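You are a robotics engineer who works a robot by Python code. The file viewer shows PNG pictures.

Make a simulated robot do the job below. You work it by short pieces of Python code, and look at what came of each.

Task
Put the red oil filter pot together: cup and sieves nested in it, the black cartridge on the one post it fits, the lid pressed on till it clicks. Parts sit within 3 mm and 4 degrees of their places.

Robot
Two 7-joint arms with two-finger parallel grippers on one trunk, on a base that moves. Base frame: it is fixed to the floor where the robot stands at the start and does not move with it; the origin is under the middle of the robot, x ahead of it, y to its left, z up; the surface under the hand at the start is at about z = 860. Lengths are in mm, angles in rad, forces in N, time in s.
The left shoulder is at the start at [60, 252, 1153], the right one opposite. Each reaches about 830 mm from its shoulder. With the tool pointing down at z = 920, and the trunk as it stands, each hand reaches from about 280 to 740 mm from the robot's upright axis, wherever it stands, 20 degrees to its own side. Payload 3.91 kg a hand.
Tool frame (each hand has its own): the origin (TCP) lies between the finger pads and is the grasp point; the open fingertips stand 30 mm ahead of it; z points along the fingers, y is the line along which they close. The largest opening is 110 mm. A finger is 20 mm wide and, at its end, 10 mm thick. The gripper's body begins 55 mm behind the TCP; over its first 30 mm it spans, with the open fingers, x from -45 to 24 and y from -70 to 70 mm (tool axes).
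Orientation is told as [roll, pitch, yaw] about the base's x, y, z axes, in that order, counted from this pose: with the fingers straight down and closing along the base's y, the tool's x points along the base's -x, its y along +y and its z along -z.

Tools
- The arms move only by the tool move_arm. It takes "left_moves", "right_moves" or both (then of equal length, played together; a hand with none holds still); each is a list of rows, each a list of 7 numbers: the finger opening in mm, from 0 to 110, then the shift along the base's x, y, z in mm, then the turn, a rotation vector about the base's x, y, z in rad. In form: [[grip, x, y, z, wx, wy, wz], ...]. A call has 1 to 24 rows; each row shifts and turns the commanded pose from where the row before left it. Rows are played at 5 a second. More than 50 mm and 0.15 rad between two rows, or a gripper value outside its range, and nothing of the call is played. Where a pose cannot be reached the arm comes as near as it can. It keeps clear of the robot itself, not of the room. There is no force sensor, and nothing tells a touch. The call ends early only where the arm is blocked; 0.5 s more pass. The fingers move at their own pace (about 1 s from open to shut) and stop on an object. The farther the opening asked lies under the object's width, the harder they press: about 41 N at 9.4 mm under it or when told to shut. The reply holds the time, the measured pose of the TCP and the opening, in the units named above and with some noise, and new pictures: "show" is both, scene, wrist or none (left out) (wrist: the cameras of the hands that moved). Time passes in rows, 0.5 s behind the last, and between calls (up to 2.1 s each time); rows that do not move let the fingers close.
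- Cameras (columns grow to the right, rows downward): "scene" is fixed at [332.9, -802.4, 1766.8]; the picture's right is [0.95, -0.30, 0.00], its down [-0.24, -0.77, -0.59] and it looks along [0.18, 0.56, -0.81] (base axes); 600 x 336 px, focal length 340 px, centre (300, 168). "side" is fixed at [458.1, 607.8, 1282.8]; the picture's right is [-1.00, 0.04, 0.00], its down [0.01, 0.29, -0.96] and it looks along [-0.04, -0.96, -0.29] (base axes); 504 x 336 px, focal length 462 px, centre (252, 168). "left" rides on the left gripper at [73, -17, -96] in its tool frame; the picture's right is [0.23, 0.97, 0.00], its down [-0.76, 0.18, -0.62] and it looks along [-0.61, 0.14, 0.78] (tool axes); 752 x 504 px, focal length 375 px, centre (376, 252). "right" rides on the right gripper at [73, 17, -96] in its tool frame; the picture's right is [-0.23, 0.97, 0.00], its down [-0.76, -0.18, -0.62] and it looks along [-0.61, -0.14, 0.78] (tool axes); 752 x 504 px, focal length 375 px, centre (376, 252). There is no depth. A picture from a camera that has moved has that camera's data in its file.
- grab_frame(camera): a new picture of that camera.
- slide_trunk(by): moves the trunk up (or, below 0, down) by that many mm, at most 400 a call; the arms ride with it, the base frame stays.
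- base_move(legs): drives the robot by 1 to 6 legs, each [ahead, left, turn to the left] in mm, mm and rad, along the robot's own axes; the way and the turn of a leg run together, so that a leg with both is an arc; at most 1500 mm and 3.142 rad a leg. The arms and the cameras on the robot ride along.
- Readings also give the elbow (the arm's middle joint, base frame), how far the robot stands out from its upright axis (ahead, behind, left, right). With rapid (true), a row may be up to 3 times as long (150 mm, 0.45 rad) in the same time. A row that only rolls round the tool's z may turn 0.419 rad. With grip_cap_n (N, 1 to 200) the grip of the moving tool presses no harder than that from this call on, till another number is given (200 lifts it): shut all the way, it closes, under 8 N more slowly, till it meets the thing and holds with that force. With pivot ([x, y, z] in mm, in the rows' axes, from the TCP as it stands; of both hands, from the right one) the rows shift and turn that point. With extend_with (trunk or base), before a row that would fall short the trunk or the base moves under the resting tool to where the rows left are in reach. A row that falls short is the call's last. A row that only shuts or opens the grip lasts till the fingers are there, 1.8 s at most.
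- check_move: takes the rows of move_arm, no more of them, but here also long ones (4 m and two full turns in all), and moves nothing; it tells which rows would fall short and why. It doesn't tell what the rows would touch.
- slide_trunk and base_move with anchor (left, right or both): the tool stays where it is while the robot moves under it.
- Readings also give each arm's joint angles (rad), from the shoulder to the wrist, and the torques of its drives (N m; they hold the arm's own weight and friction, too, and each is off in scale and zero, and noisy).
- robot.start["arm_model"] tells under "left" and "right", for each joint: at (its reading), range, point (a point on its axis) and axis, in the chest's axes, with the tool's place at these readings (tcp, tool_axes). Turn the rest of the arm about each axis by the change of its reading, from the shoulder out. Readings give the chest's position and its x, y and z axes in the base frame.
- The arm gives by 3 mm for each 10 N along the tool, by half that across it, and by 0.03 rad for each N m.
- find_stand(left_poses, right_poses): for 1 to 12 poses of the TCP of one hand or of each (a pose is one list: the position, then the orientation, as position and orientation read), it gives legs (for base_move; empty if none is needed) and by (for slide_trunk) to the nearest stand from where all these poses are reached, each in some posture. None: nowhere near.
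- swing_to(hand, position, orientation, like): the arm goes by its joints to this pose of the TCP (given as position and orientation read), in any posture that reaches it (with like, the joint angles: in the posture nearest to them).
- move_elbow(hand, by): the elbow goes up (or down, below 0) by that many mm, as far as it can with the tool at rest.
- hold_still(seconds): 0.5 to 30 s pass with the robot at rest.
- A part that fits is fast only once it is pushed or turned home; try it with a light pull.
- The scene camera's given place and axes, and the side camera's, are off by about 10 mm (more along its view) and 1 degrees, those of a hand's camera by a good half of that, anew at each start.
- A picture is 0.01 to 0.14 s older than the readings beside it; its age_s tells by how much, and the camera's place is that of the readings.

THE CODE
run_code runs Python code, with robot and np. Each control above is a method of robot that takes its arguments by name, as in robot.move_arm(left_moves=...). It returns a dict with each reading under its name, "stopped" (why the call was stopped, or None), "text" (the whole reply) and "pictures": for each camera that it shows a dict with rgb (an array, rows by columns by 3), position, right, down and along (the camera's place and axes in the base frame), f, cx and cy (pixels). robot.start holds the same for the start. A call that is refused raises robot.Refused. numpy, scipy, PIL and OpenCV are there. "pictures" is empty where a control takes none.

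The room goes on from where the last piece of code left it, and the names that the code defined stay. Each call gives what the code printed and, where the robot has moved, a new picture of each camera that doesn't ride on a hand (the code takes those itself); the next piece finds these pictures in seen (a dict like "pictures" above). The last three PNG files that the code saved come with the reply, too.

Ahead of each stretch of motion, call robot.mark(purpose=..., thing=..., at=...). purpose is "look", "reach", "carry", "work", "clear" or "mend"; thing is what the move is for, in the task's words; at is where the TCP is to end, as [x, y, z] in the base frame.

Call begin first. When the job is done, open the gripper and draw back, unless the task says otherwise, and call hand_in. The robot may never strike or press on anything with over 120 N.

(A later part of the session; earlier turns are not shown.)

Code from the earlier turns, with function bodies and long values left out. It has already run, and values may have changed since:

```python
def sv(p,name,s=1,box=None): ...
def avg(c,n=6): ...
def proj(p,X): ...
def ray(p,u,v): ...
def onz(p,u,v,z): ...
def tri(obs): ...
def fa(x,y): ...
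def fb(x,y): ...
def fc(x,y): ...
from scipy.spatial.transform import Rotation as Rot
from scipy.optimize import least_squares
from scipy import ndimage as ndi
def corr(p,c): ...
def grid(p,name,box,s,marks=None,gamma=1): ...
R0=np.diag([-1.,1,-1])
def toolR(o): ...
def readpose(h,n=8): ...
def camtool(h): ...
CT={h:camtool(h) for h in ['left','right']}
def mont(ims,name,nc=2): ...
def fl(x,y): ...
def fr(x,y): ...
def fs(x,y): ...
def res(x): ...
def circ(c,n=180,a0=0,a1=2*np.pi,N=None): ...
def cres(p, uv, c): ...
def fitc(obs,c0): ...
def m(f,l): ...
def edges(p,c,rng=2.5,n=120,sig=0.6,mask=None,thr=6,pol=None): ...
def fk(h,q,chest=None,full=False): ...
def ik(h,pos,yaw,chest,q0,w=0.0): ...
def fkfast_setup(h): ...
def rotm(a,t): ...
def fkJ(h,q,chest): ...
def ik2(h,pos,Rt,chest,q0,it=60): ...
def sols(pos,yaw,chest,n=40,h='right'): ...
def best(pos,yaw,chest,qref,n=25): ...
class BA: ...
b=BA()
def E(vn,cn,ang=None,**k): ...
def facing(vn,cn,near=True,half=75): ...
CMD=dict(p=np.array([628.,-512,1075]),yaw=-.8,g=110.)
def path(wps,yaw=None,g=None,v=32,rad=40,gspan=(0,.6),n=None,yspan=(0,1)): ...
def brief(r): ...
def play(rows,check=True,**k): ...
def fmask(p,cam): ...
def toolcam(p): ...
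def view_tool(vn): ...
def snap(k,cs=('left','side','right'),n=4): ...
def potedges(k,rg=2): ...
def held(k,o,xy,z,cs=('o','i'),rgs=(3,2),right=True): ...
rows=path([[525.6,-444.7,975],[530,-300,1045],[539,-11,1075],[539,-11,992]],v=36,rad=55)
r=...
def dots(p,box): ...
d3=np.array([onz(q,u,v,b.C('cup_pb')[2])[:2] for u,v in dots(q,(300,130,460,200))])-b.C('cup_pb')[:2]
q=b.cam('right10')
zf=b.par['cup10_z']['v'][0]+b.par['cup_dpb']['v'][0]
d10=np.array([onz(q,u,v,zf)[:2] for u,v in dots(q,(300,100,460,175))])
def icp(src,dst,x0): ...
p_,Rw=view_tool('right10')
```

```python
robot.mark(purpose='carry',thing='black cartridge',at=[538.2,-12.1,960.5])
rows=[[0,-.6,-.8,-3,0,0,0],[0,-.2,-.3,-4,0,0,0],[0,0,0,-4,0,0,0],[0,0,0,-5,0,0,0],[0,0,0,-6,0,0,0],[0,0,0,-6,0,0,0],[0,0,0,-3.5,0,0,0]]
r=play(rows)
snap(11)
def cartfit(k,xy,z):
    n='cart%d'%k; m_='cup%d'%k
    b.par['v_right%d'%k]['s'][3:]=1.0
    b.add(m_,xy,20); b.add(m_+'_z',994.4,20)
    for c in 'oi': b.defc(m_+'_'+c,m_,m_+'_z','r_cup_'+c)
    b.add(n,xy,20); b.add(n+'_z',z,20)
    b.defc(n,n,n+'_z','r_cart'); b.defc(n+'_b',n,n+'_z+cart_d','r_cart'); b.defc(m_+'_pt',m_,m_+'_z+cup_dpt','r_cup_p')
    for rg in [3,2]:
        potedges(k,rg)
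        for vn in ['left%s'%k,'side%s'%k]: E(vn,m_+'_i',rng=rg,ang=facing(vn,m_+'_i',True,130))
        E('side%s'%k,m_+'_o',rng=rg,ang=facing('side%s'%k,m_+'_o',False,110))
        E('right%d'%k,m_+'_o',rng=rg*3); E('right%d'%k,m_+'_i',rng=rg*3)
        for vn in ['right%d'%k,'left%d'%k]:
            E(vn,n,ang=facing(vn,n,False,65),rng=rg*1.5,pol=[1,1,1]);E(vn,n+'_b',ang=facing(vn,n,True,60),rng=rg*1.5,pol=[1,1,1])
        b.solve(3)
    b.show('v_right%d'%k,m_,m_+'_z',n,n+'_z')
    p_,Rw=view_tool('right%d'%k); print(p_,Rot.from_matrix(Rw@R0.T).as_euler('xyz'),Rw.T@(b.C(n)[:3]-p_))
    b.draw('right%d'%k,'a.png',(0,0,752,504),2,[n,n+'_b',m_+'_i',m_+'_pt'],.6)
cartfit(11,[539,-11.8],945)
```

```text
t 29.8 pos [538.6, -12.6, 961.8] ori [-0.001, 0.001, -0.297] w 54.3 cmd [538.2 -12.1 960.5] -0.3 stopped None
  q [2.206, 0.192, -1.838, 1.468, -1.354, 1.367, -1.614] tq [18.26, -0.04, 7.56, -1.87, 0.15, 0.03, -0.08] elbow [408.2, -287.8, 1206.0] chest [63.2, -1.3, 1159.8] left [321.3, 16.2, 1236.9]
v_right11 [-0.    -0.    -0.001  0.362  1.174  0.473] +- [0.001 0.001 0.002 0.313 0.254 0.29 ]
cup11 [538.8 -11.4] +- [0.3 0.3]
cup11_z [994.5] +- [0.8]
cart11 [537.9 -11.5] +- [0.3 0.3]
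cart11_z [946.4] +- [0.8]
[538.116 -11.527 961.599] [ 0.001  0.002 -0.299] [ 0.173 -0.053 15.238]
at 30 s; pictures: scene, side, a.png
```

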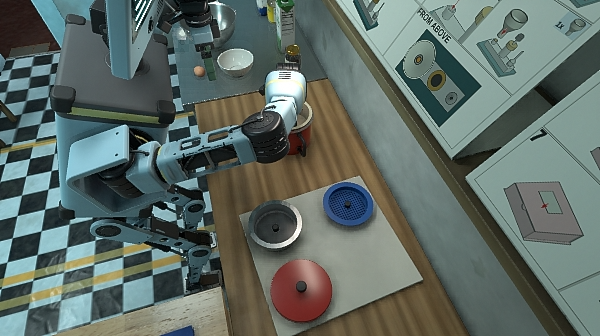

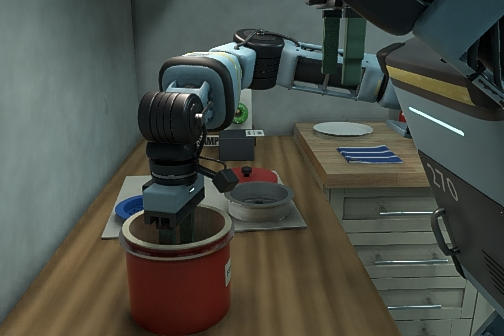

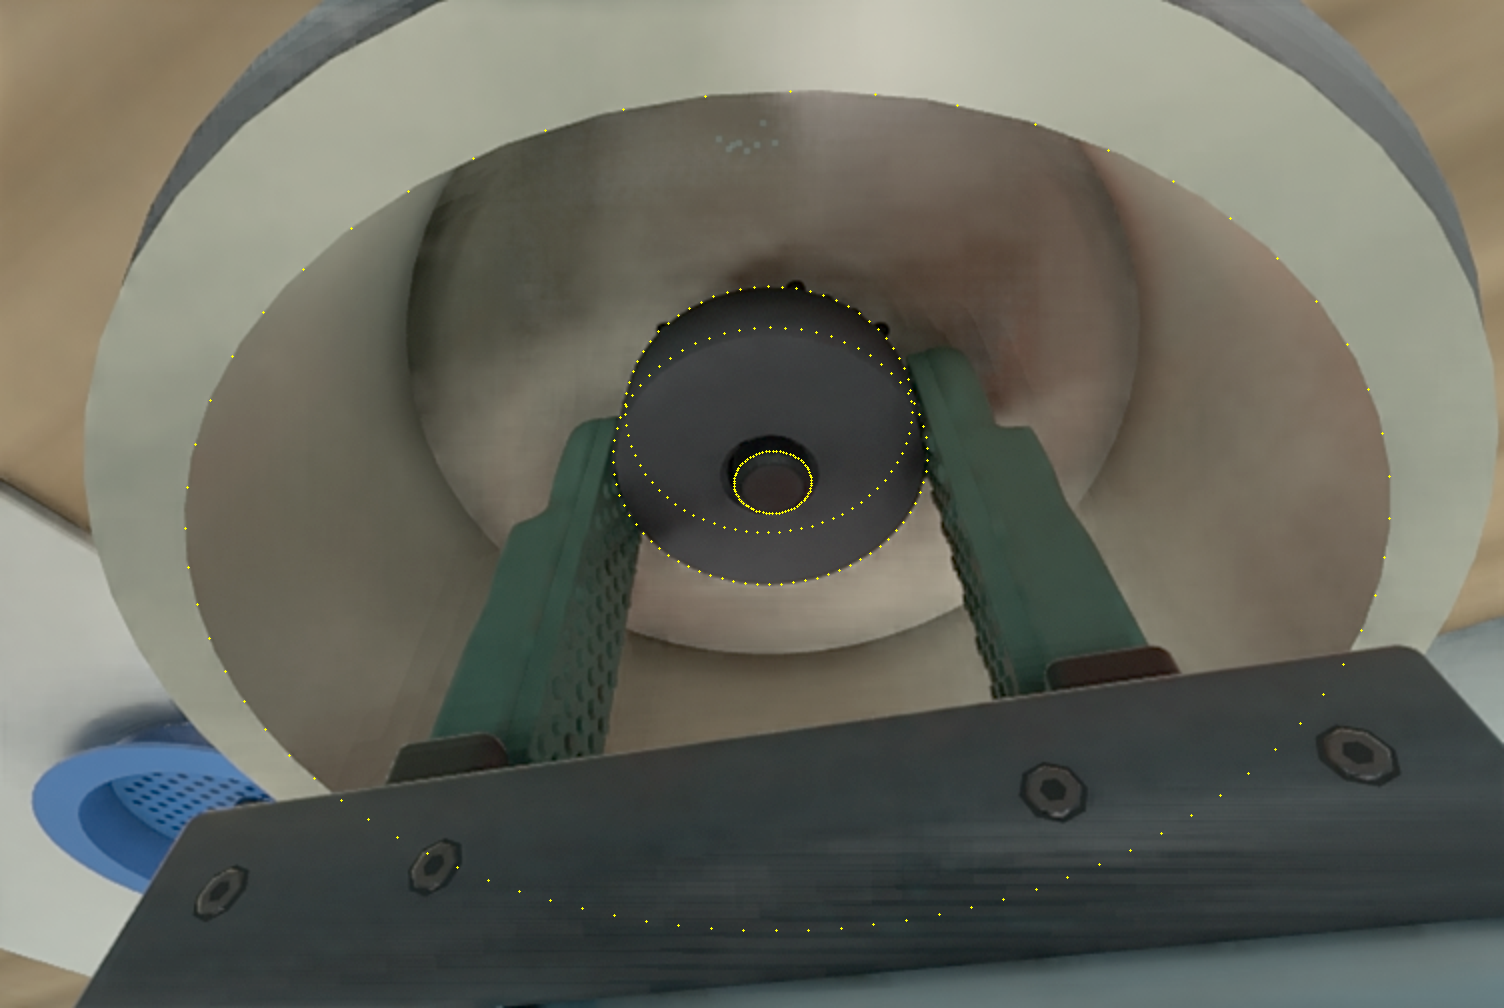

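```python
robot.mark(purpose='work',thing='black cartridge',at=[538.5,-12.1,958])
r=play([[0,.3,0,-1.5,0,0,0],[0,0,0,-1.2,0,0,0]])
snap(12)
cartfit(12,[538.8,-11.5],945.5)
```

```text
t 30.4 pos [538.9, -12.6, 961.8] ori [-0.003, 0.001, -0.297] w 54.3 cmd [538.5 -12.1 957.8] -0.3 stopped None
  q [2.204, 0.19, -1.838, 1.463, -1.353, 1.368, -1.618] tq [15.81, 0.04, 5.96, -1.95, -0.33, -0.25, -0.13] elbow [409.4, -288.3, 1207.2] chest [62.4, 0.7, 1159.4] left [319.4, 16.8, 1236.6]
v_right12 [0.001 0.001 0.    0.81  0.518 0.529] +- [0.001 0.001 0.002 0.307 0.246 0.284]
cup12 [538.8 -11.6] +- [0.3 0.3]
cup12_z [994.4] +- [0.8]
cart12 [538.2 -11.7] +- [0.3 0.3]
cart12_z [945.8] +- [0.8]
[538.455 -11.724 961.015] [-0.002  0.003 -0.3  ] [ 0.183 -0.066 15.221]
at 30 s; pictures: scene, side, a.png
```

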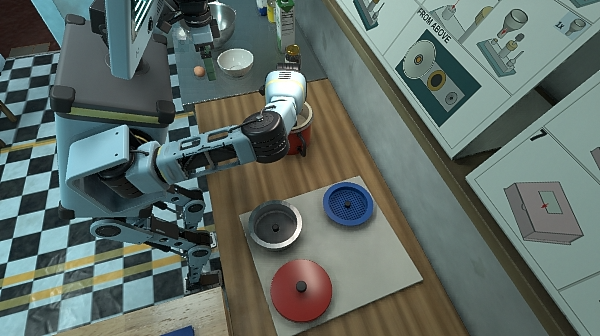

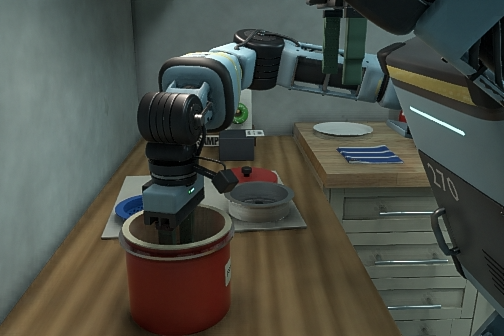

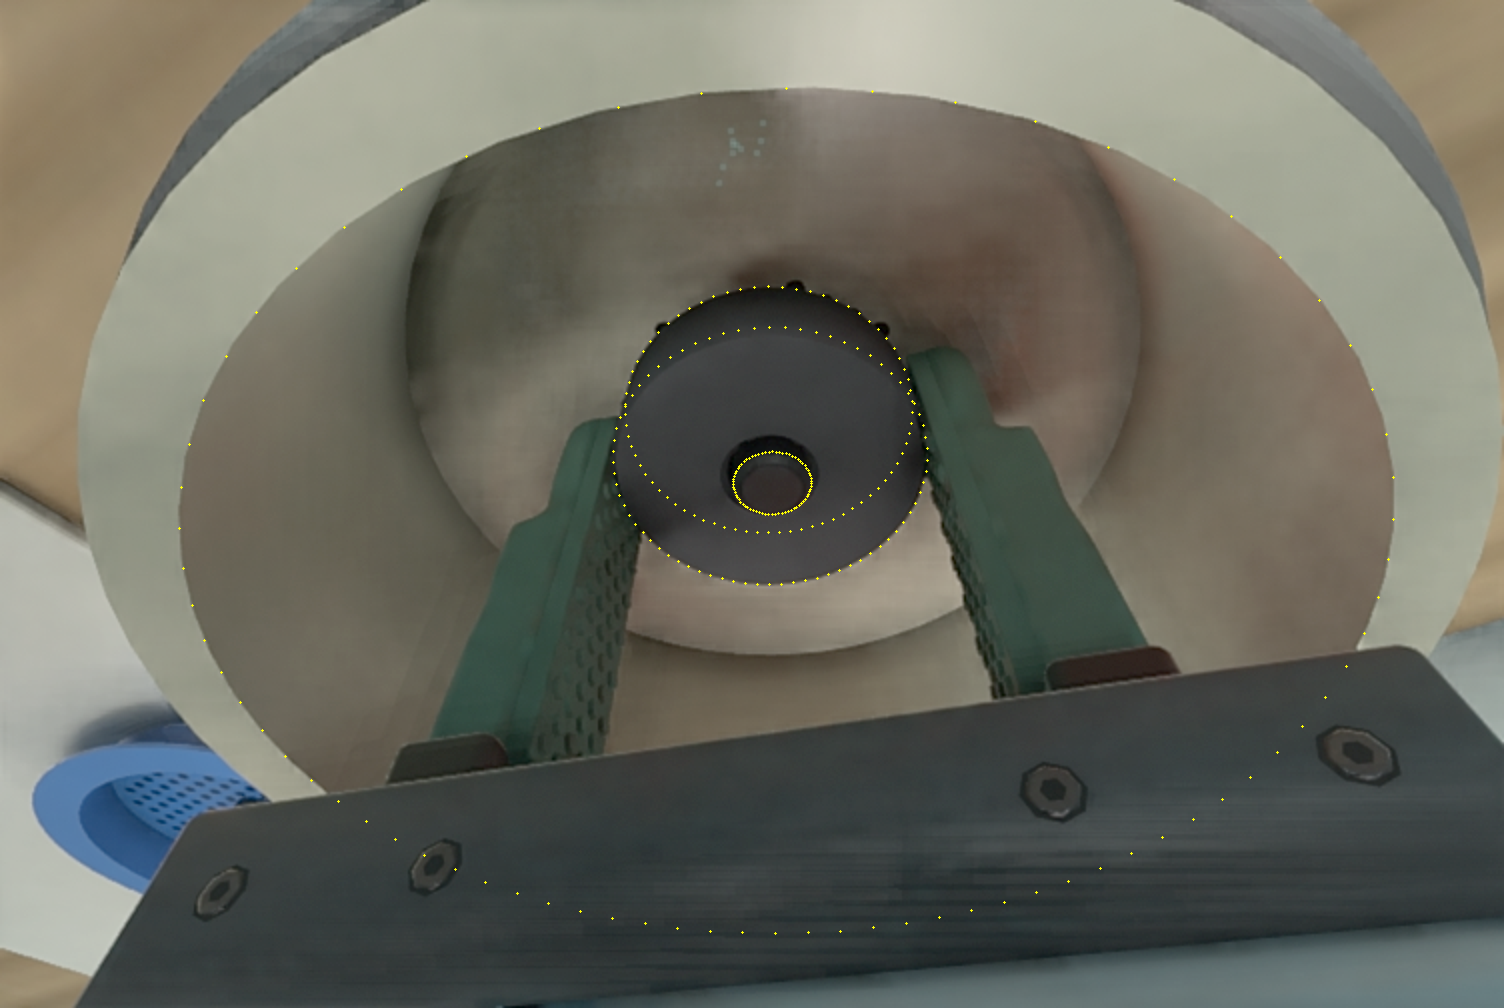

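```python
robot.mark(purpose='clear',thing='black cartridge',at=[538.5,-12,1050])
r=play([[0,0,0,3,0,0,0],[70,0,0,0,0,0,0]],check=False)
b.show('st','st_z','st_dpb','st_dpt')
c=b.C('st_pb')
rows=path([[538.5,-12,1075],[440,-250,1040],[c[0],c[1],990],[c[0],c[1],c[2]+33]],g=38,v=36,rad=55,gspan=(.25,.7))
print(len(rows)); print((CMD['p']+np.cumsum(np.array(rows)[:,1:4],0)).round())
robot.mark(purpose='reach',thing='steel sieve',at=[float(c[0]),float(c[1]),float(c[2]+33)])
r=play(rows)
if r:
    snap(13)
    b.draw('right13','a.png',(0,0,752,504),2,['st_o','st_i','st_pb','st_pt'],.8)
    b.draw('left13','b.png',(200,130,400,340),4,[],.7)
```

```text
t 31.1 pos [538.7, -12.7, 961.2] ori [-0.003, 0.001, -0.297] w 70.3 cmd [538.5 -12.1 960.8] -0.3 stopped None
  q [2.204, 0.19, -1.838, 1.463, -1.354, 1.37, -1.618] tq [18.78, 0.81, 7.84, -1.35, 0.0, -0.15, -0.04] elbow [408.3, -286.5, 1206.1] chest [63.6, 0.0, 1160.2] left [322.1, 17.8, 1237.0]
st [ 398.  -353.7] +- [0.3 0.3]
st_z [908.7] +- [0.8]
st_dpb [-39.9] +- [0.2]
st_dpt [-23.5] +- [0.2]
18
[[ 538.  -12.  971.]
 [ 538.  -12.  994.]
 [ 538.  -12. 1029.]
 [ 533.  -25. 1060.]
 [ 520.  -56. 1068.]
 [ 507.  -88. 1064.]
 [ 494. -119. 1059.]
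 [ 481. -151. 1055.]
 [ 468. -183. 1050.]
 [ 455. -215. 1045.]
 [ 442. -246. 1037.]
 [ 429. -277. 1026.]
 [ 417. -307. 1013.]
 [ 406. -333.  993.]
 [ 400. -350.  964.]
 [ 398. -354.  930.]
 [ 398. -354.  909.]
 [ 398. -354.  902.]]
t 35.1 pos [397.5, -350.6, 903.7] ori [-0.001, -0.001, -0.297] w 38.3 cmd [ 398.  -353.7  901.8] -0.3 stopped None
  q [2.208, 1.321, -2.011, 2.224, -1.681, 1.346, -1.939] tq [10.59, -2.69, 7.55, 0.81, 0.08, 0.01, -0.02] elbow [190.0, -565.4, 1167.5] chest [63.3, 1.0, 1162.9] left [322.2, 17.7, 1236.8]
at 35 s; pictures: scene, side, a.png, b.png
```

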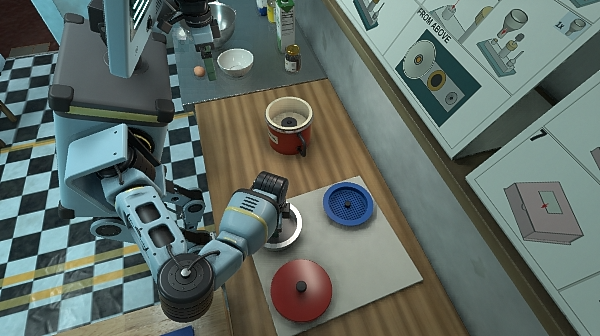

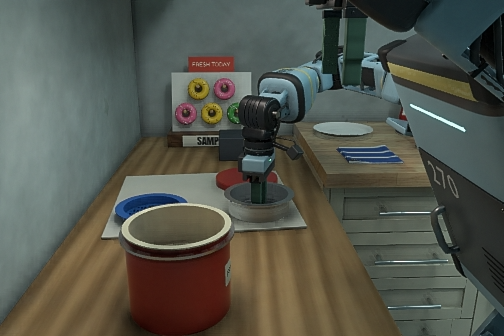

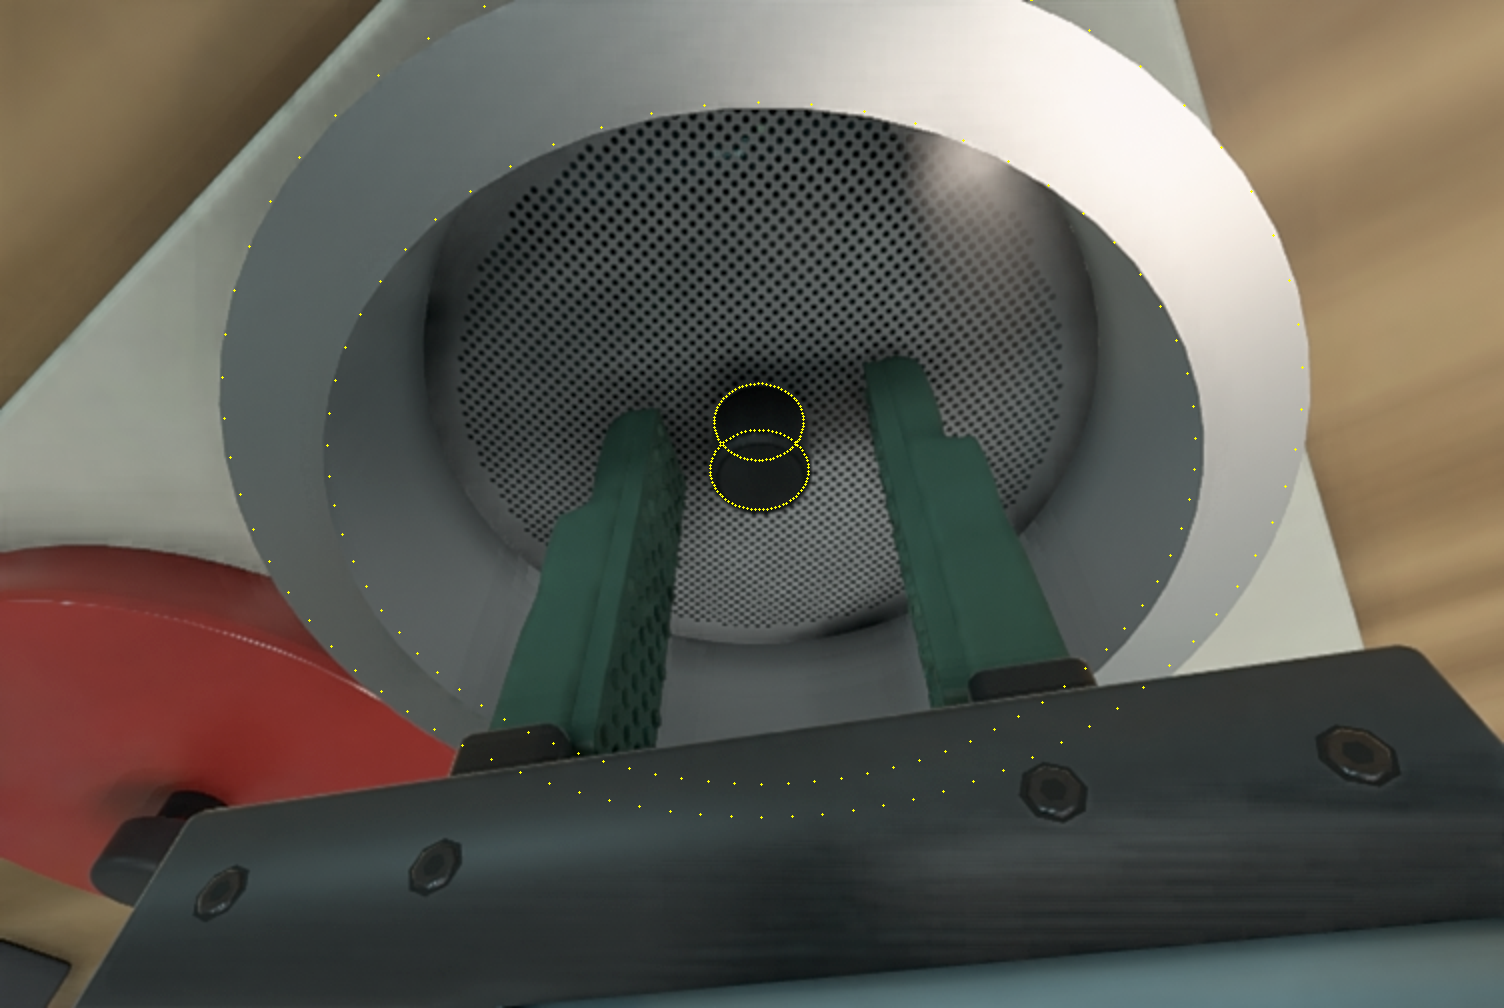

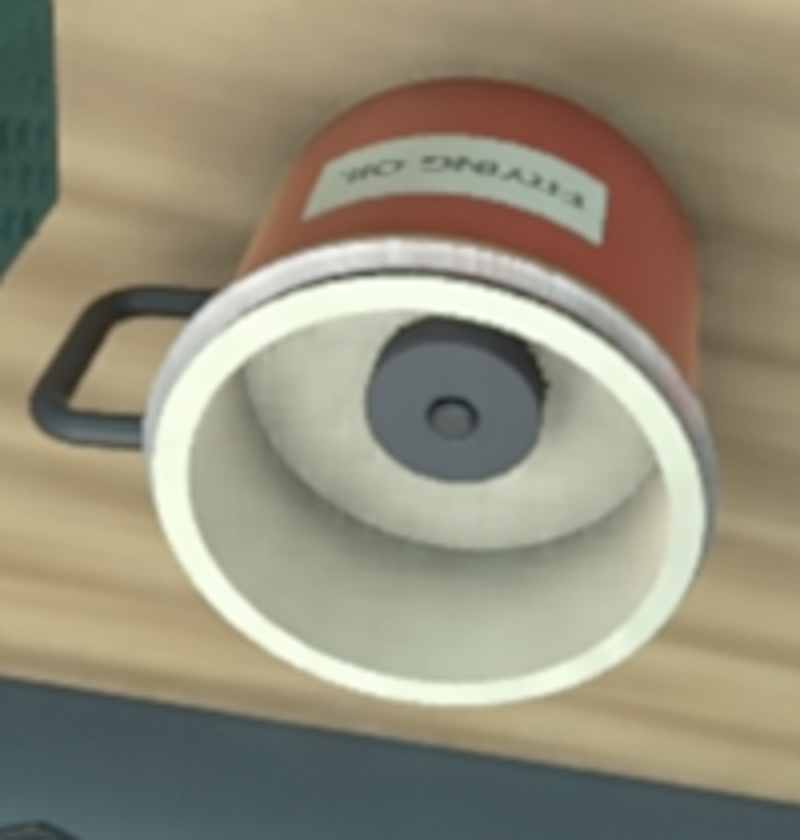

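```python
b.par['v_right13']['s'][3:]=1.2
for rg in [6,2.5]:
    E('right13','st_o',rng=rg); E('right13','st_i',rng=rg)
    E('right13','st_pt',ang=facing('right13','st_pt',False,90),n=40,rng=min(rg,4),pol=[1,1,1]); E('right13','st_pb',ang=facing('right13','st_pt',True,90),n=40,rng=min(rg,4),pol=[1,1,1],thr=3)
    b.solve(3)
b.add('cup13',[538.8,-11.6],20); b.add('cup13_z',994.4,20)
for c in 'oi': b.defc('cup13_'+c,'cup13','cup13_z','r_cup_'+c)
for rg in [2.5,2]:
    potedges(13,rg)
    for vn in ['left13','side13']: E(vn,'cup13_i',rng=rg); E(vn,'cup13_o',rng=rg,ang=facing(vn,'cup13_o',False,100))
    b.solve(2)
b.show('v_right13','st','st_z','st_dpb','st_dpt','r_st_i','r_st_p','cup13','cup13_z','pot')
p_,Rw=view_tool('right13'); print(p_,Rot.from_matrix(Rw@R0.T).as_euler('xyz'),Rw.T@(b.C('st_pb')[:3]-p_), b.C('st_pb')[:3]-p_)
```

```text
v_right13 [-0.002  0.     0.    -0.211 -1.372  0.893] +- [0.001 0.001 0.002 0.305 0.281 0.285]
st [ 398.  -353.5] +- [0.3 0.3]
st_z [909.] +- [0.8]
st_dpb [-40.4] +- [0.2]
st_dpt [-24.3] +- [0.1]
r_st_i [64.8] +- [0.1]
r_st_p [9.2] +- [0.]
cup13 [539.6 -10.2] +- [0.3 0.3]
cup13_z [994.8] +- [0.8]
pot [540.  -10.9] +- [0.3 0.2]
[ 396.862 -350.96   902.389] [ 0.001 -0.001 -0.297] [-1.825 -2.146 33.79 ] [  1.149  -2.561 -33.791]
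at 35 s; pictures: none, as the robot has not moved
```

```python
def toolfit(p,circles,x0,rgs=(5,2.5)):
    # place of a part (centre, reference height) relative to the TCP, in base axes at nominal yaw
    t=corr(CT['right'],b.par['c_right']['v']); Rw=toolR([0,0,CMD['yaw']])
    q=dict(rgb=p['rgb'],position=Rw@t['position'],right=Rw@t['right'],down=Rw@t['down'],along=Rw@t['along'],f=t['f'],cx=376.,cy=252.)
    M=fmask(p,'right'); x=np.array(x0,float)
    for rg in rgs:
        ob=[]
        for dz,rad,ang,pol in circles:
            def mk(a,uv):
                u,v=int(uv[0]),int(uv[1])
                if not(0<=u<752 and 0<=v<504) or M[v,u]: return False
                if ang is None: return True
                a0=np.degrees(np.arctan2(q['position'][1]-x[1],q['position'][0]-x[0]))+ang[0]
                return abs((a-a0+180)%360-180)<ang[1]
            ob.append((dz,rad,edges(q,[x[0],x[1],x[2]+dz,rad],rng=rg,mask=mk,pol=pol)))
        s_=least_squares(lambda x:np.concatenate([cres(q,uv,[x[0],x[1],x[2]+dz,rad]) for dz,rad,uv in ob if len(uv)]),x,loss='cauchy',f_scale=.5); x=s_.x
    return x,np.median(np.abs(s_.fun)),len(s_.fun)
pv=lambda k:b.par[k]['v'][0]
p=avg('right',3)
print(toolfit(p,[(0,pv('r_st_o'),None,None),(0,pv('r_st_i'),None,None)],[0.5,-1.5,7],(8,3)))
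print(toolfit(b.views['right13'][1],[(0,pv('r_st_o'),None,None),(0,pv('r_st_i'),None,None)],[0.5,-1.5,7],(8,3)))
```

```text
(array([ 1.149, -2.604,  6.647]), np.float64(0.19920897132066506), 136)
(array([ 1.148, -2.604,  6.648]), np.float64(0.1958582716372917), 136)
at 35 s; pictures: none, as the robot has not moved
```

```python
robot.mark(purpose='reach',thing='steel sieve',at=[398,-353.6,901])
r=play([[30,.8,-2.2,-1.2,0,0,0],[0,0,0,0,0,0,0],[0,0,0,0,0,0,0]],check=False)
p=avg('right',3); print(toolfit(p,[(0,pv('r_st_o'),None,None),(0,pv('r_st_i'),None,None)],[0,0,8],(8,3)))
x,y=CMD['p'][:2]
rows=path([[x,y,985],[450,-230,1055],[539,-10.8,1075],[539,-10.8,1046]],v=34,rad=55)
print(len(rows)); print((CMD['p']+np.cumsum(np.array(rows)[:,1:4],0)).round())
if 14<r['right_width']<20:
    robot.mark(purpose='carry',thing='steel sieve',at=[539,-10.8,990])
    r=play(rows)
    if r:
        snap(14)
        x_,_,_=o=toolfit(b.views['right14'][1],[(0,pv('r_st_o'),None,None),(0,pv('r_st_i'),None,None)],[0,0,8],(8,3)); print(o)
        b.draw('right14','a.png',(0,0,752,504),1.5,[],.8)
        mont([b.draw('left14',None,(200,130,400,340),4,[],.7),b.draw('side14',None,(90,130,260,336),4,[],.7)],'b.png')
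```

```text
t 36.0 pos [398.3, -353.5, 901.5] ori [-0.001, -0.002, -0.299] w 17.7 cmd [ 398.8 -355.9  900.6] -0.3 stopped None
  q [2.204, 1.326, -2.011, 2.22, -1.684, 1.344, -1.948] tq [10.26, -2.7, 7.62, 0.51, 0.1, 0.0, -0.05] elbow [188.4, -567.9, 1163.4] chest [63.3, 1.1, 1162.9] left [322.1, 17.8, 1237.0]
(array([ 0.775, -0.389,  7.911]), np.float64(0.21905032868649776), 136)
17
[[ 399. -356.  910.]
 [ 399. -356.  932.]
 [ 401. -351.  963.]
 [ 407. -335.  991.]
 [ 417. -311. 1010.]
 [ 428. -284. 1025.]
 [ 439. -257. 1039.]
 [ 450. -229. 1050.]
 [ 462. -200. 1057.]
 [ 474. -170. 1060.]
 [ 486. -140. 1063.]
 [ 499. -110. 1066.]
 [ 511.  -81. 1069.]
 [ 523.  -51. 1071.]
 [ 535.  -21. 1067.]
 [ 539.  -11. 1052.]
 [ 539.  -11. 1046.]]
t 39.8 pos [537.3, -10.6, 1044.8] ori [0.001, 0.0, -0.299] w 17.7 cmd [ 539.   -10.8 1046. ] -0.3 stopped None
  q [2.337, 0.188, -1.768, 1.433, -1.237, 1.487, -1.644] tq [18.77, 0.35, 8.39, -1.91, -0.02, -0.11, -0.01] elbow [398.1, -284.4, 1252.1] chest [65.0, 1.1, 1160.2] left [322.1, 17.4, 1237.0]
(array([ 0.807, -0.397,  7.895]), np.float64(0.19624587602656726), 144)
at 40 s; pictures: scene, side, a.png, b.png
```

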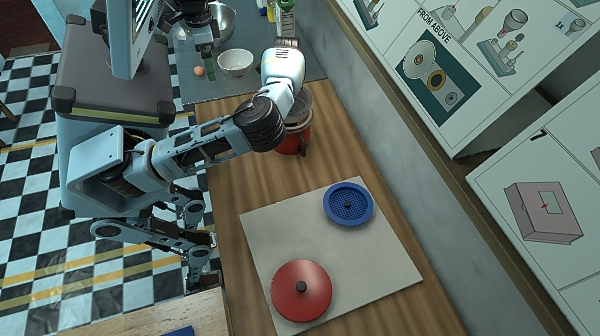

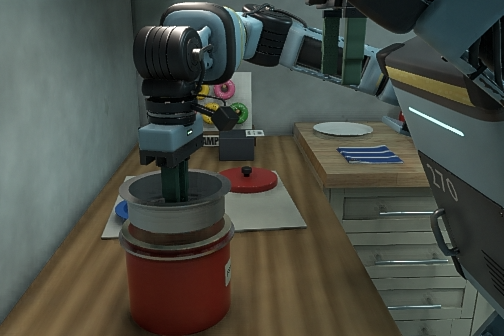

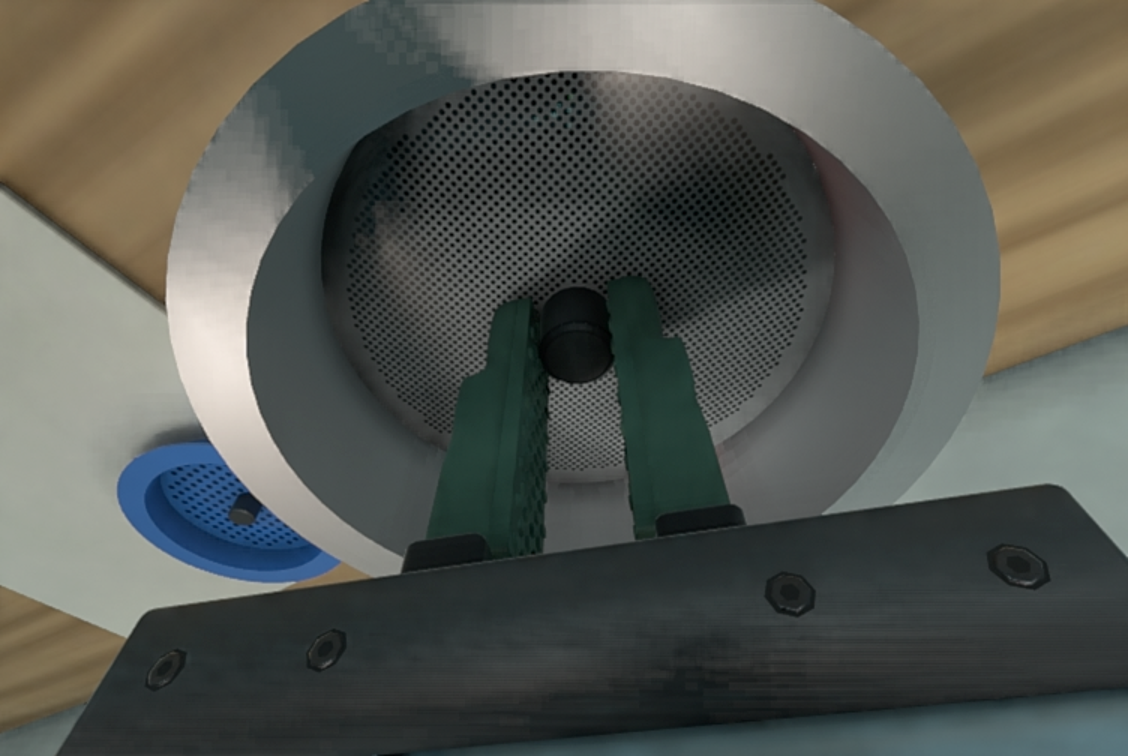

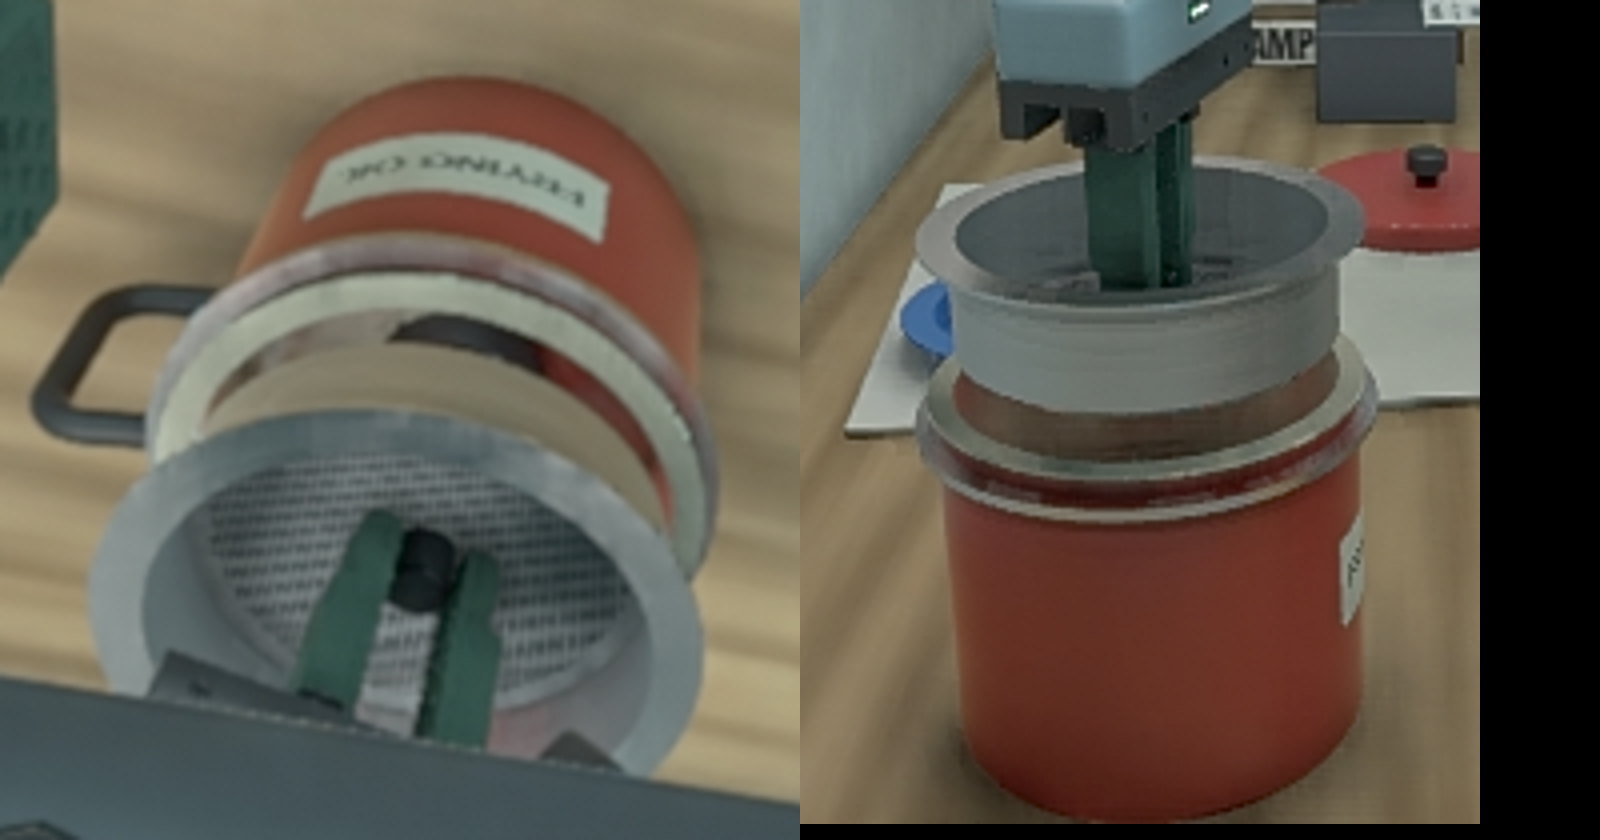

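```python
def hover(k,o,xy,z,under,rgs=(3,2),db=None):
    n='%s%s'%(o,k); b.par['v_right%s'%k]['s'][3:]=1.2
    b.add(n,xy,20); b.add(n+'_z',z,20)
    for c in 'oi': b.defc(n+'_'+c,n,n+'_z','r_%s_%s'%(o,c))
    if db is not None:
        if o+'_db' not in b.par: b.add(o+'_db',db[0],10); b.add('r_%s_b'%o,db[1],10)
        b.defc(n+'_b',n,n+'_z+%s_db'%o,'r_%s_b'%o)
    for rg in rgs:
        potedges(k,2)
        for vn in ['left%s'%k,'side%s'%k]:
            E(vn,n+'_i',rng=rg,ang=facing(vn,n+'_i',True,130))
            if under: E(vn,under,rng=2,ang=facing(vn,under,True,70))
            if db is not None: E(vn,n+'_b',rng=rg,ang=facing(vn,n+'_b',True,55))
        E('side%s'%k,n+'_o',rng=rg,ang=facing('side%s'%k,n+'_o',False,110))
        E('right%s'%k,n+'_o',rng=rg*2.5); E('right%s'%k,n+'_i',rng=rg*2.5)
        b.solve(3)
    b.show('v_right%s'%k,'v_left%s'%k,'pot','pot_z',n,n+'_z',*([b.circ[under][0],b.circ[under][1]] if under else []),*([o+'_db','r_%s_b'%o] if db else []))
    p_,Rw=view_tool('right%s'%k); print(p_,Rot.from_matrix(Rw@R0.T).as_euler('xyz'),(b.C(n+'_o')[:3]-p_))
    mont([b.draw('left%s'%k,None,(200,130,400,340),4),b.draw('side%s'%k,None,(90,130,260,336),4)],'a.png')
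hover(14,'st',[538.5,-11],1053,'cup13_i',db=(-43,67.7))
```

```text
v_right14 [ 0.     0.002  0.001  0.676 -0.891 -0.631] +- [0.001 0.001 0.002 0.31  0.252 0.273]
v_left14 [ 0.002 -0.002  0.001 -0.492 -0.296 -0.163] +- [0.001 0.001 0.002 0.476 0.379 0.417]
pot [540.1 -10.9] +- [0.3 0.2]
pot_z [991.8] +- [0.8]
st14 [538.5  -9.8] +- [0.3 0.3]
st14_z [1053.5] +- [0.7]
cup13 [539.6 -10.2] +- [0.3 0.2]
cup13_z [994.8] +- [0.7]
st_db [-41.] +- [0.2]
r_st_b [68.6] +- [0.2]
[ 537.651   -9.493 1045.588] [ 0.001 -0.001 -0.297] [ 0.817 -0.346  7.916]
at 40 s; pictures: a.png
```

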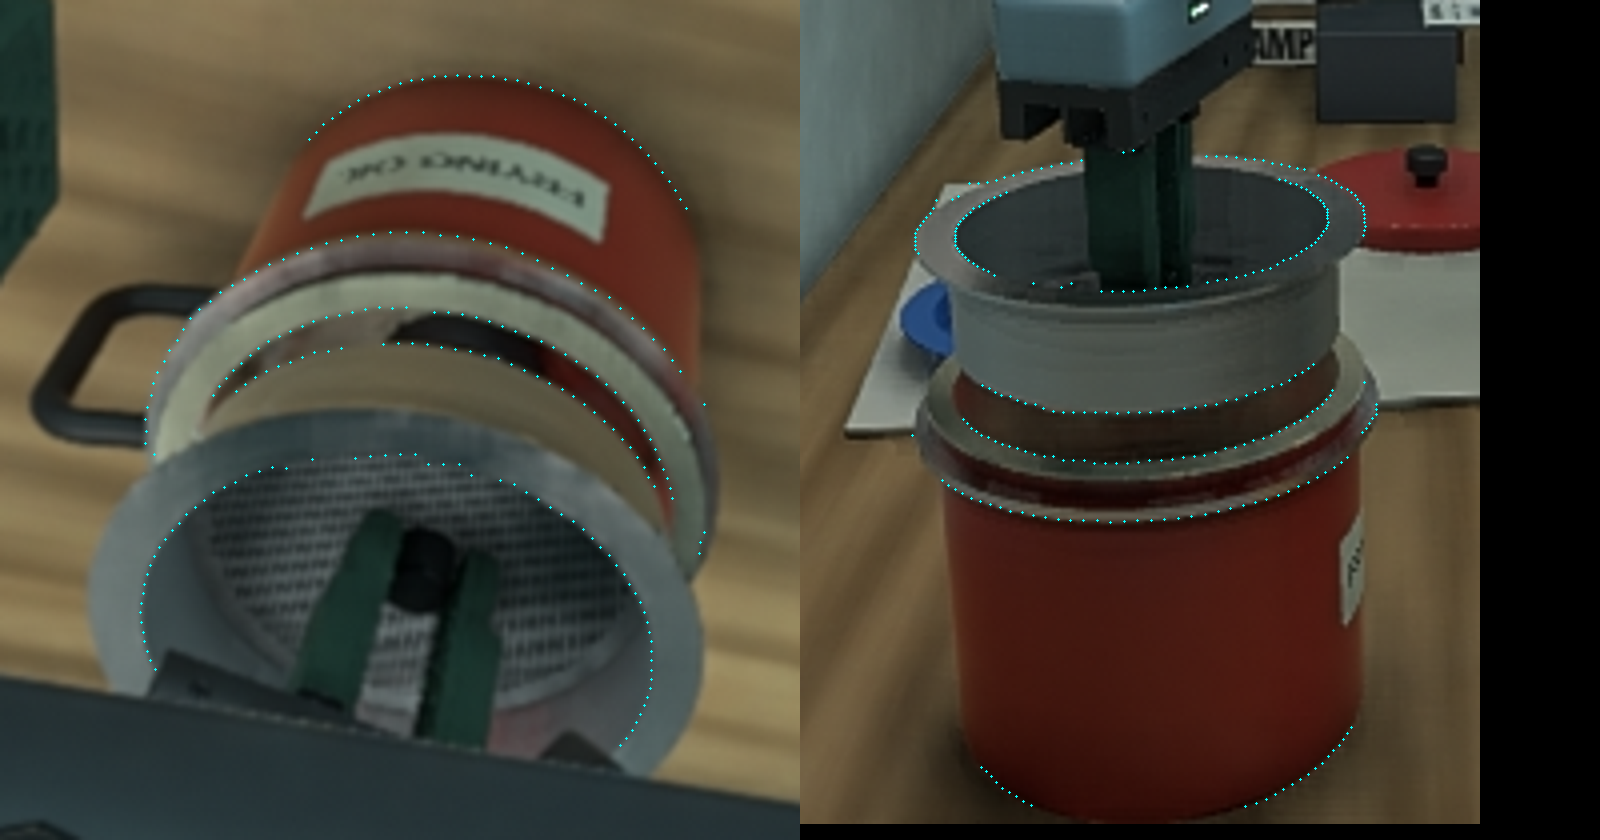

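```python
robot.mark(purpose='carry',thing='steel sieve',at=[540,-11.4,990])
r=play([[0,.8,-.4,-5,0,0,0],[0,.3,-.2,-7,0,0,0],[0,0,0,-6,0,0,0],[0,0,0,-5,0,0,0]])
snap(15)
hover(15,'st',[539.6,-10.4],1030.5,None)
```

```text
t 40.9 pos [538.1, -11.6, 1023.0] ori [-0.001, 0.0, -0.299] w 17.7 cmd [ 540.1  -11.4 1023. ] -0.3 stopped None
  q [2.304, 0.194, -1.785, 1.447, -1.269, 1.456, -1.639] tq [18.94, 1.33, 7.95, -1.82, 0.07, -0.1, -0.04] elbow [403.5, -284.0, 1241.9] chest [65.0, 1.4, 1160.2] left [322.2, 17.8, 1237.0]
v_right15 [-0.001  0.001  0.001  0.047  0.846 -0.039] +- [0.001 0.001 0.002 0.316 0.25  0.281]
v_left15 [ 0.002 -0.002 -0.    -0.299 -0.212  0.013] +- [0.001 0.001 0.002 0.486 0.401 0.441]
pot [540.  -10.9] +- [0.3 0.2]
pot_z [991.8] +- [0.8]
st15 [539.9 -11. ] +- [0.3 0.3]
st15_z [1031.3] +- [0.7]
[ 539.115  -10.606 1023.377] [ 0.001 -0.    -0.299] [ 0.814 -0.348  7.92 ]
at 41 s; pictures: scene, side, a.png
```

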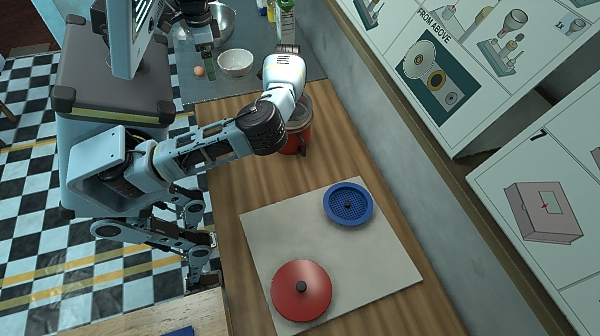

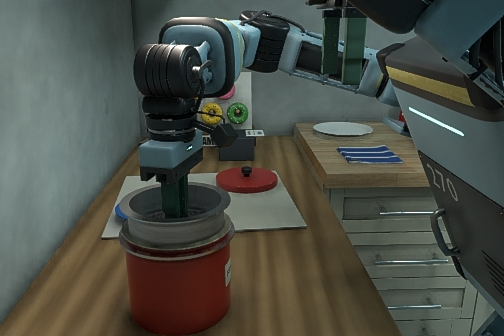

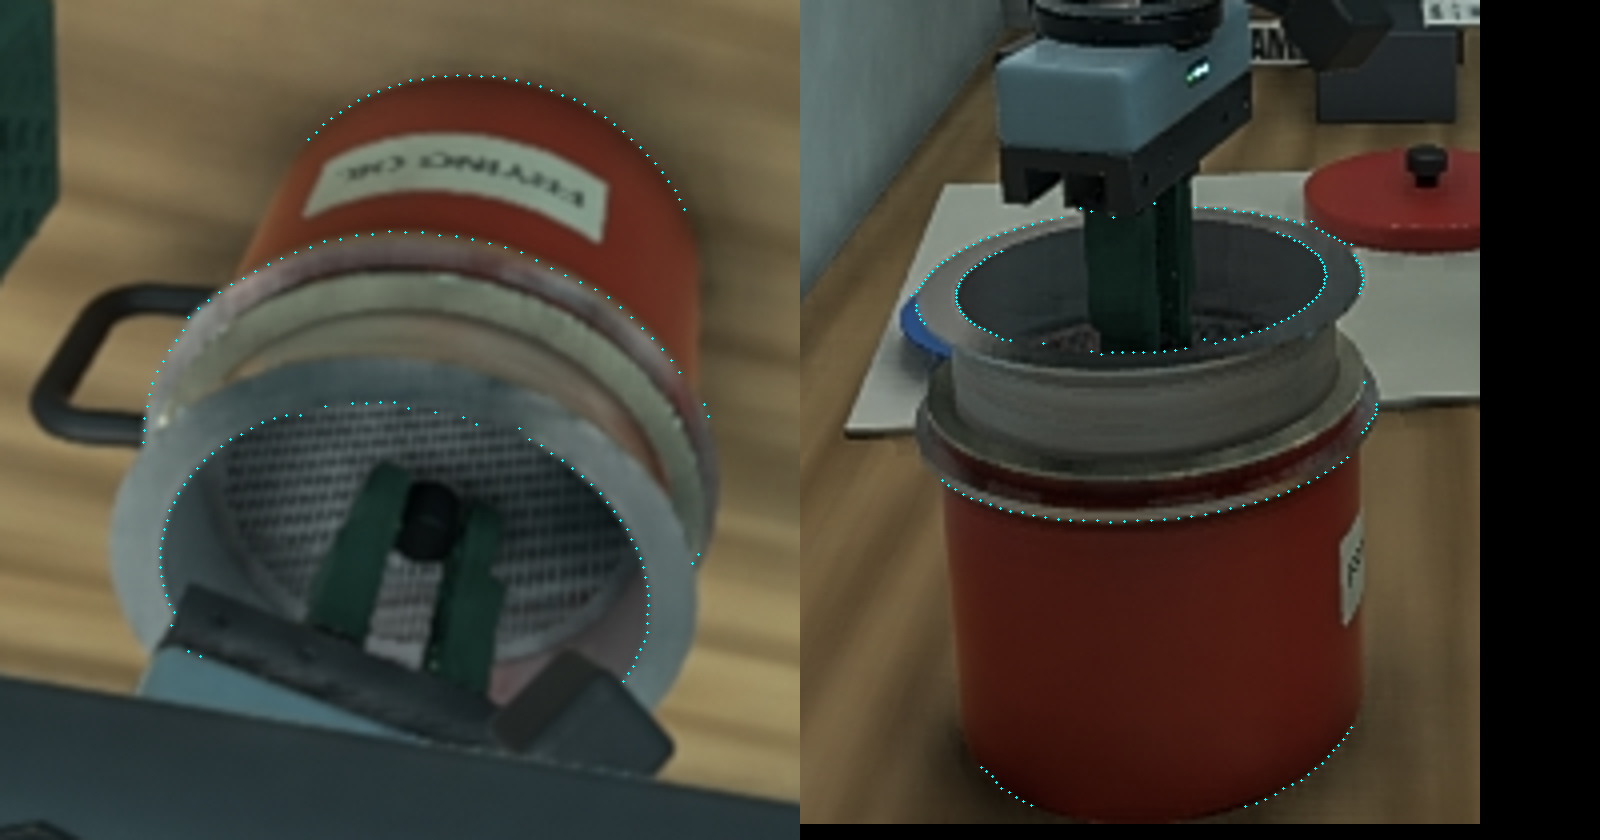

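```python
robot.mark(purpose='carry',thing='steel sieve',at=[540.1,-11.4,989])
r=play([[0,0,0,-7,0,0,0],[0,0,0,-11,0,0,0],[0,0,0,-8,0,0,0],[0,0,0,-5,0,0,0],[0,0,0,-3,0,0,0]])
snap(16)
hover(16,'st',[539.9,-10.9],997.8,None)
```

```text
t 42.2 pos [539.3, -10.6, 989.4] ori [-0.001, 0.0, -0.299] w 17.7 cmd [540.1 -11.4 989. ] -0.3 stopped None
  q [2.25, 0.19, -1.812, 1.456, -1.316, 1.407, -1.627] tq [19.3, -0.04, 8.21, -1.98, 0.08, -0.12, -0.06] elbow [406.4, -284.4, 1224.2] chest [65.0, 1.4, 1160.2] left [322.2, 17.7, 1237.0]
v_right16 [-0.001  0.     0.    -0.133  1.364 -0.919] +- [0.001 0.001 0.002 0.311 0.246 0.28 ]
v_left16 [ 0.002 -0.002 -0.    -0.235 -0.369  0.18 ] +- [0.001 0.001 0.002 0.485 0.415 0.457]
pot [540.  -10.9] +- [0.3 0.2]
pot_z [991.8] +- [0.8]
st16 [540.5 -10.3] +- [0.3 0.3]
st16_z [997.8] +- [0.7]
[539.67   -9.906 989.901] [ 0.001 -0.001 -0.297] [ 0.797 -0.345  7.937]
at 42 s; pictures: scene, side, a.png
```

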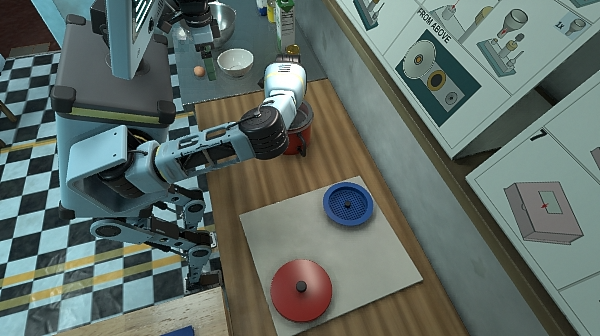

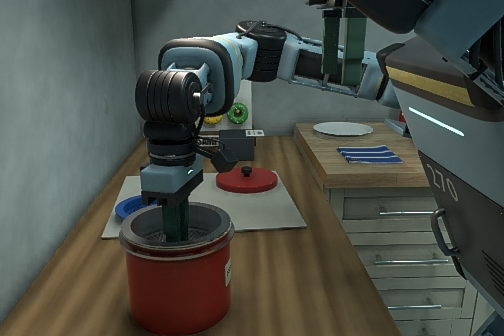

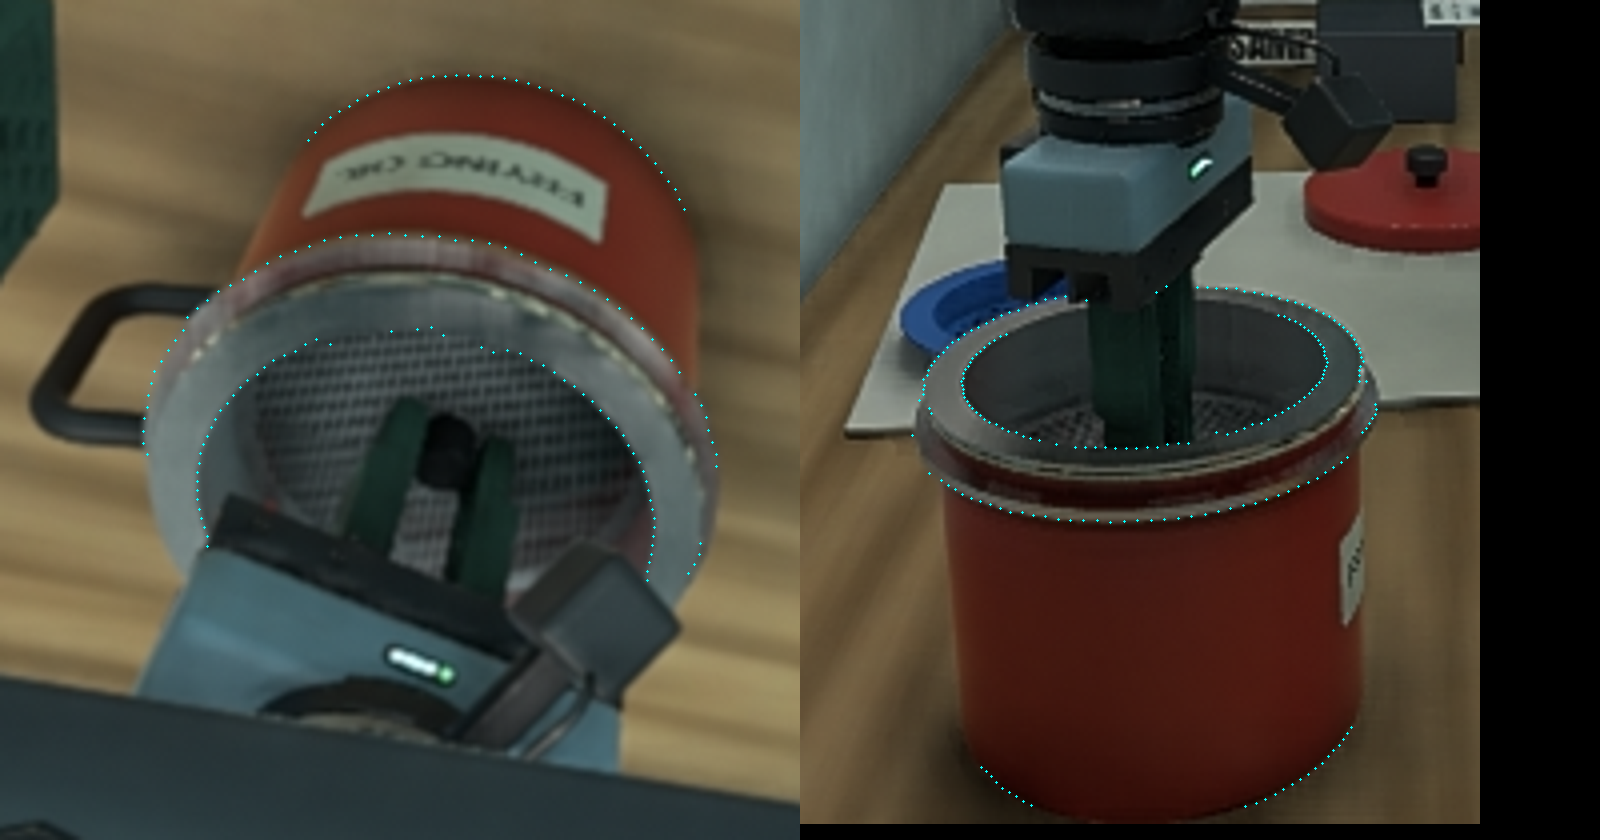

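```python
robot.mark(purpose='clear',thing='steel sieve',at=[540,-12,1060])
r=play([[0,-.3,-.4,-1.2,0,0,0],[38,0,0,0,0,0,0]],check=False)
b.show('bl','bl_z','bl_dpb','bl_dpt')
c=b.C('bl_pb')
rows=path([[540,-12,1075],[600,-230,1035],[c[0],c[1],975],[c[0],c[1],c[2]+32.7]],g=38,v=36,rad=55)
print(len(rows)); print((CMD['p']+np.cumsum(np.array(rows)[:,1:4],0)).round())
robot.mark(purpose='reach',thing='blue sieve',at=[float(c[0]),float(c[1]),float(c[2]+32.7)])
r=play(rows)
if r:
    snap(17)
    print(toolfit(b.views['right17'][1],[(0,pv('r_bl_o'),None,None),(0,pv('r_bl_i'),None,None)],[0,0,-15],(9,3)))
    b.draw('right17','a.png',(0,0,752,504),1.6,['bl_o','bl_i','bl_pb','bl_pt'],.8)
    mont([b.draw('left17',None,(200,130,400,340),4,[],.7),b.draw('side17',None,(90,130,260,336),4,[],.7)],'b.png')
```

```text
t 42.8 pos [539.3, -11.1, 988.8] ori [-0.001, 0.0, -0.299] w 37.6 cmd [539.8 -11.8 987.8] -0.3 stopped None
  q [2.248, 0.19, -1.813, 1.456, -1.318, 1.405, -1.627] tq [18.72, 0.24, 7.86, -1.7, 0.11, -0.02, -0.06] elbow [408.1, -285.4, 1219.6] chest [64.9, 1.4, 1160.2] left [322.1, 17.8, 1237.0]
bl [ 633.6 -340.7] +- [0.4 0.3]
bl_z [887.5] +- [0.8]
bl_dpb [-19.1] +- [0.2]
bl_dpt [-3.9] +- [0.3]
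16
[[ 540.  -12.  998.]
 [ 540.  -12. 1022.]
 [ 543.  -21. 1055.]
 [ 551.  -52. 1067.]
 [ 560.  -85. 1062.]
 [ 569. -119. 1055.]
 [ 579. -152. 1049.]
 [ 588. -186. 1043.]
 [ 597. -218. 1034.]
 [ 606. -250. 1023.]
 [ 615. -281. 1007.]
 [ 624. -310.  990.]
 [ 631. -331.  963.]
 [ 634. -340.  929.]
 [ 634. -341.  908.]
 [ 634. -341.  901.]]
t 46.5 pos [632.4, -341.4, 903.0] ori [-0.001, 0.0, -0.299] w 37.6 cmd [ 633.6 -340.7  901.2] -0.3 stopped None
  q [2.061, 0.714, -1.881, 1.201, -1.429, 1.332, -2.379] tq [19.82, -0.3, 7.5, -0.86, 0.05, -0.04, -0.02] elbow [350.4, -446.2, 1161.6] chest [63.6, 0.9, 1163.7] left [322.1, 17.8, 1237.1]
(array([  1.739,   0.935, -13.369]), np.float64(0.428237518955124), 167)
at 46 s; pictures: scene, side, a.png, b.png
```

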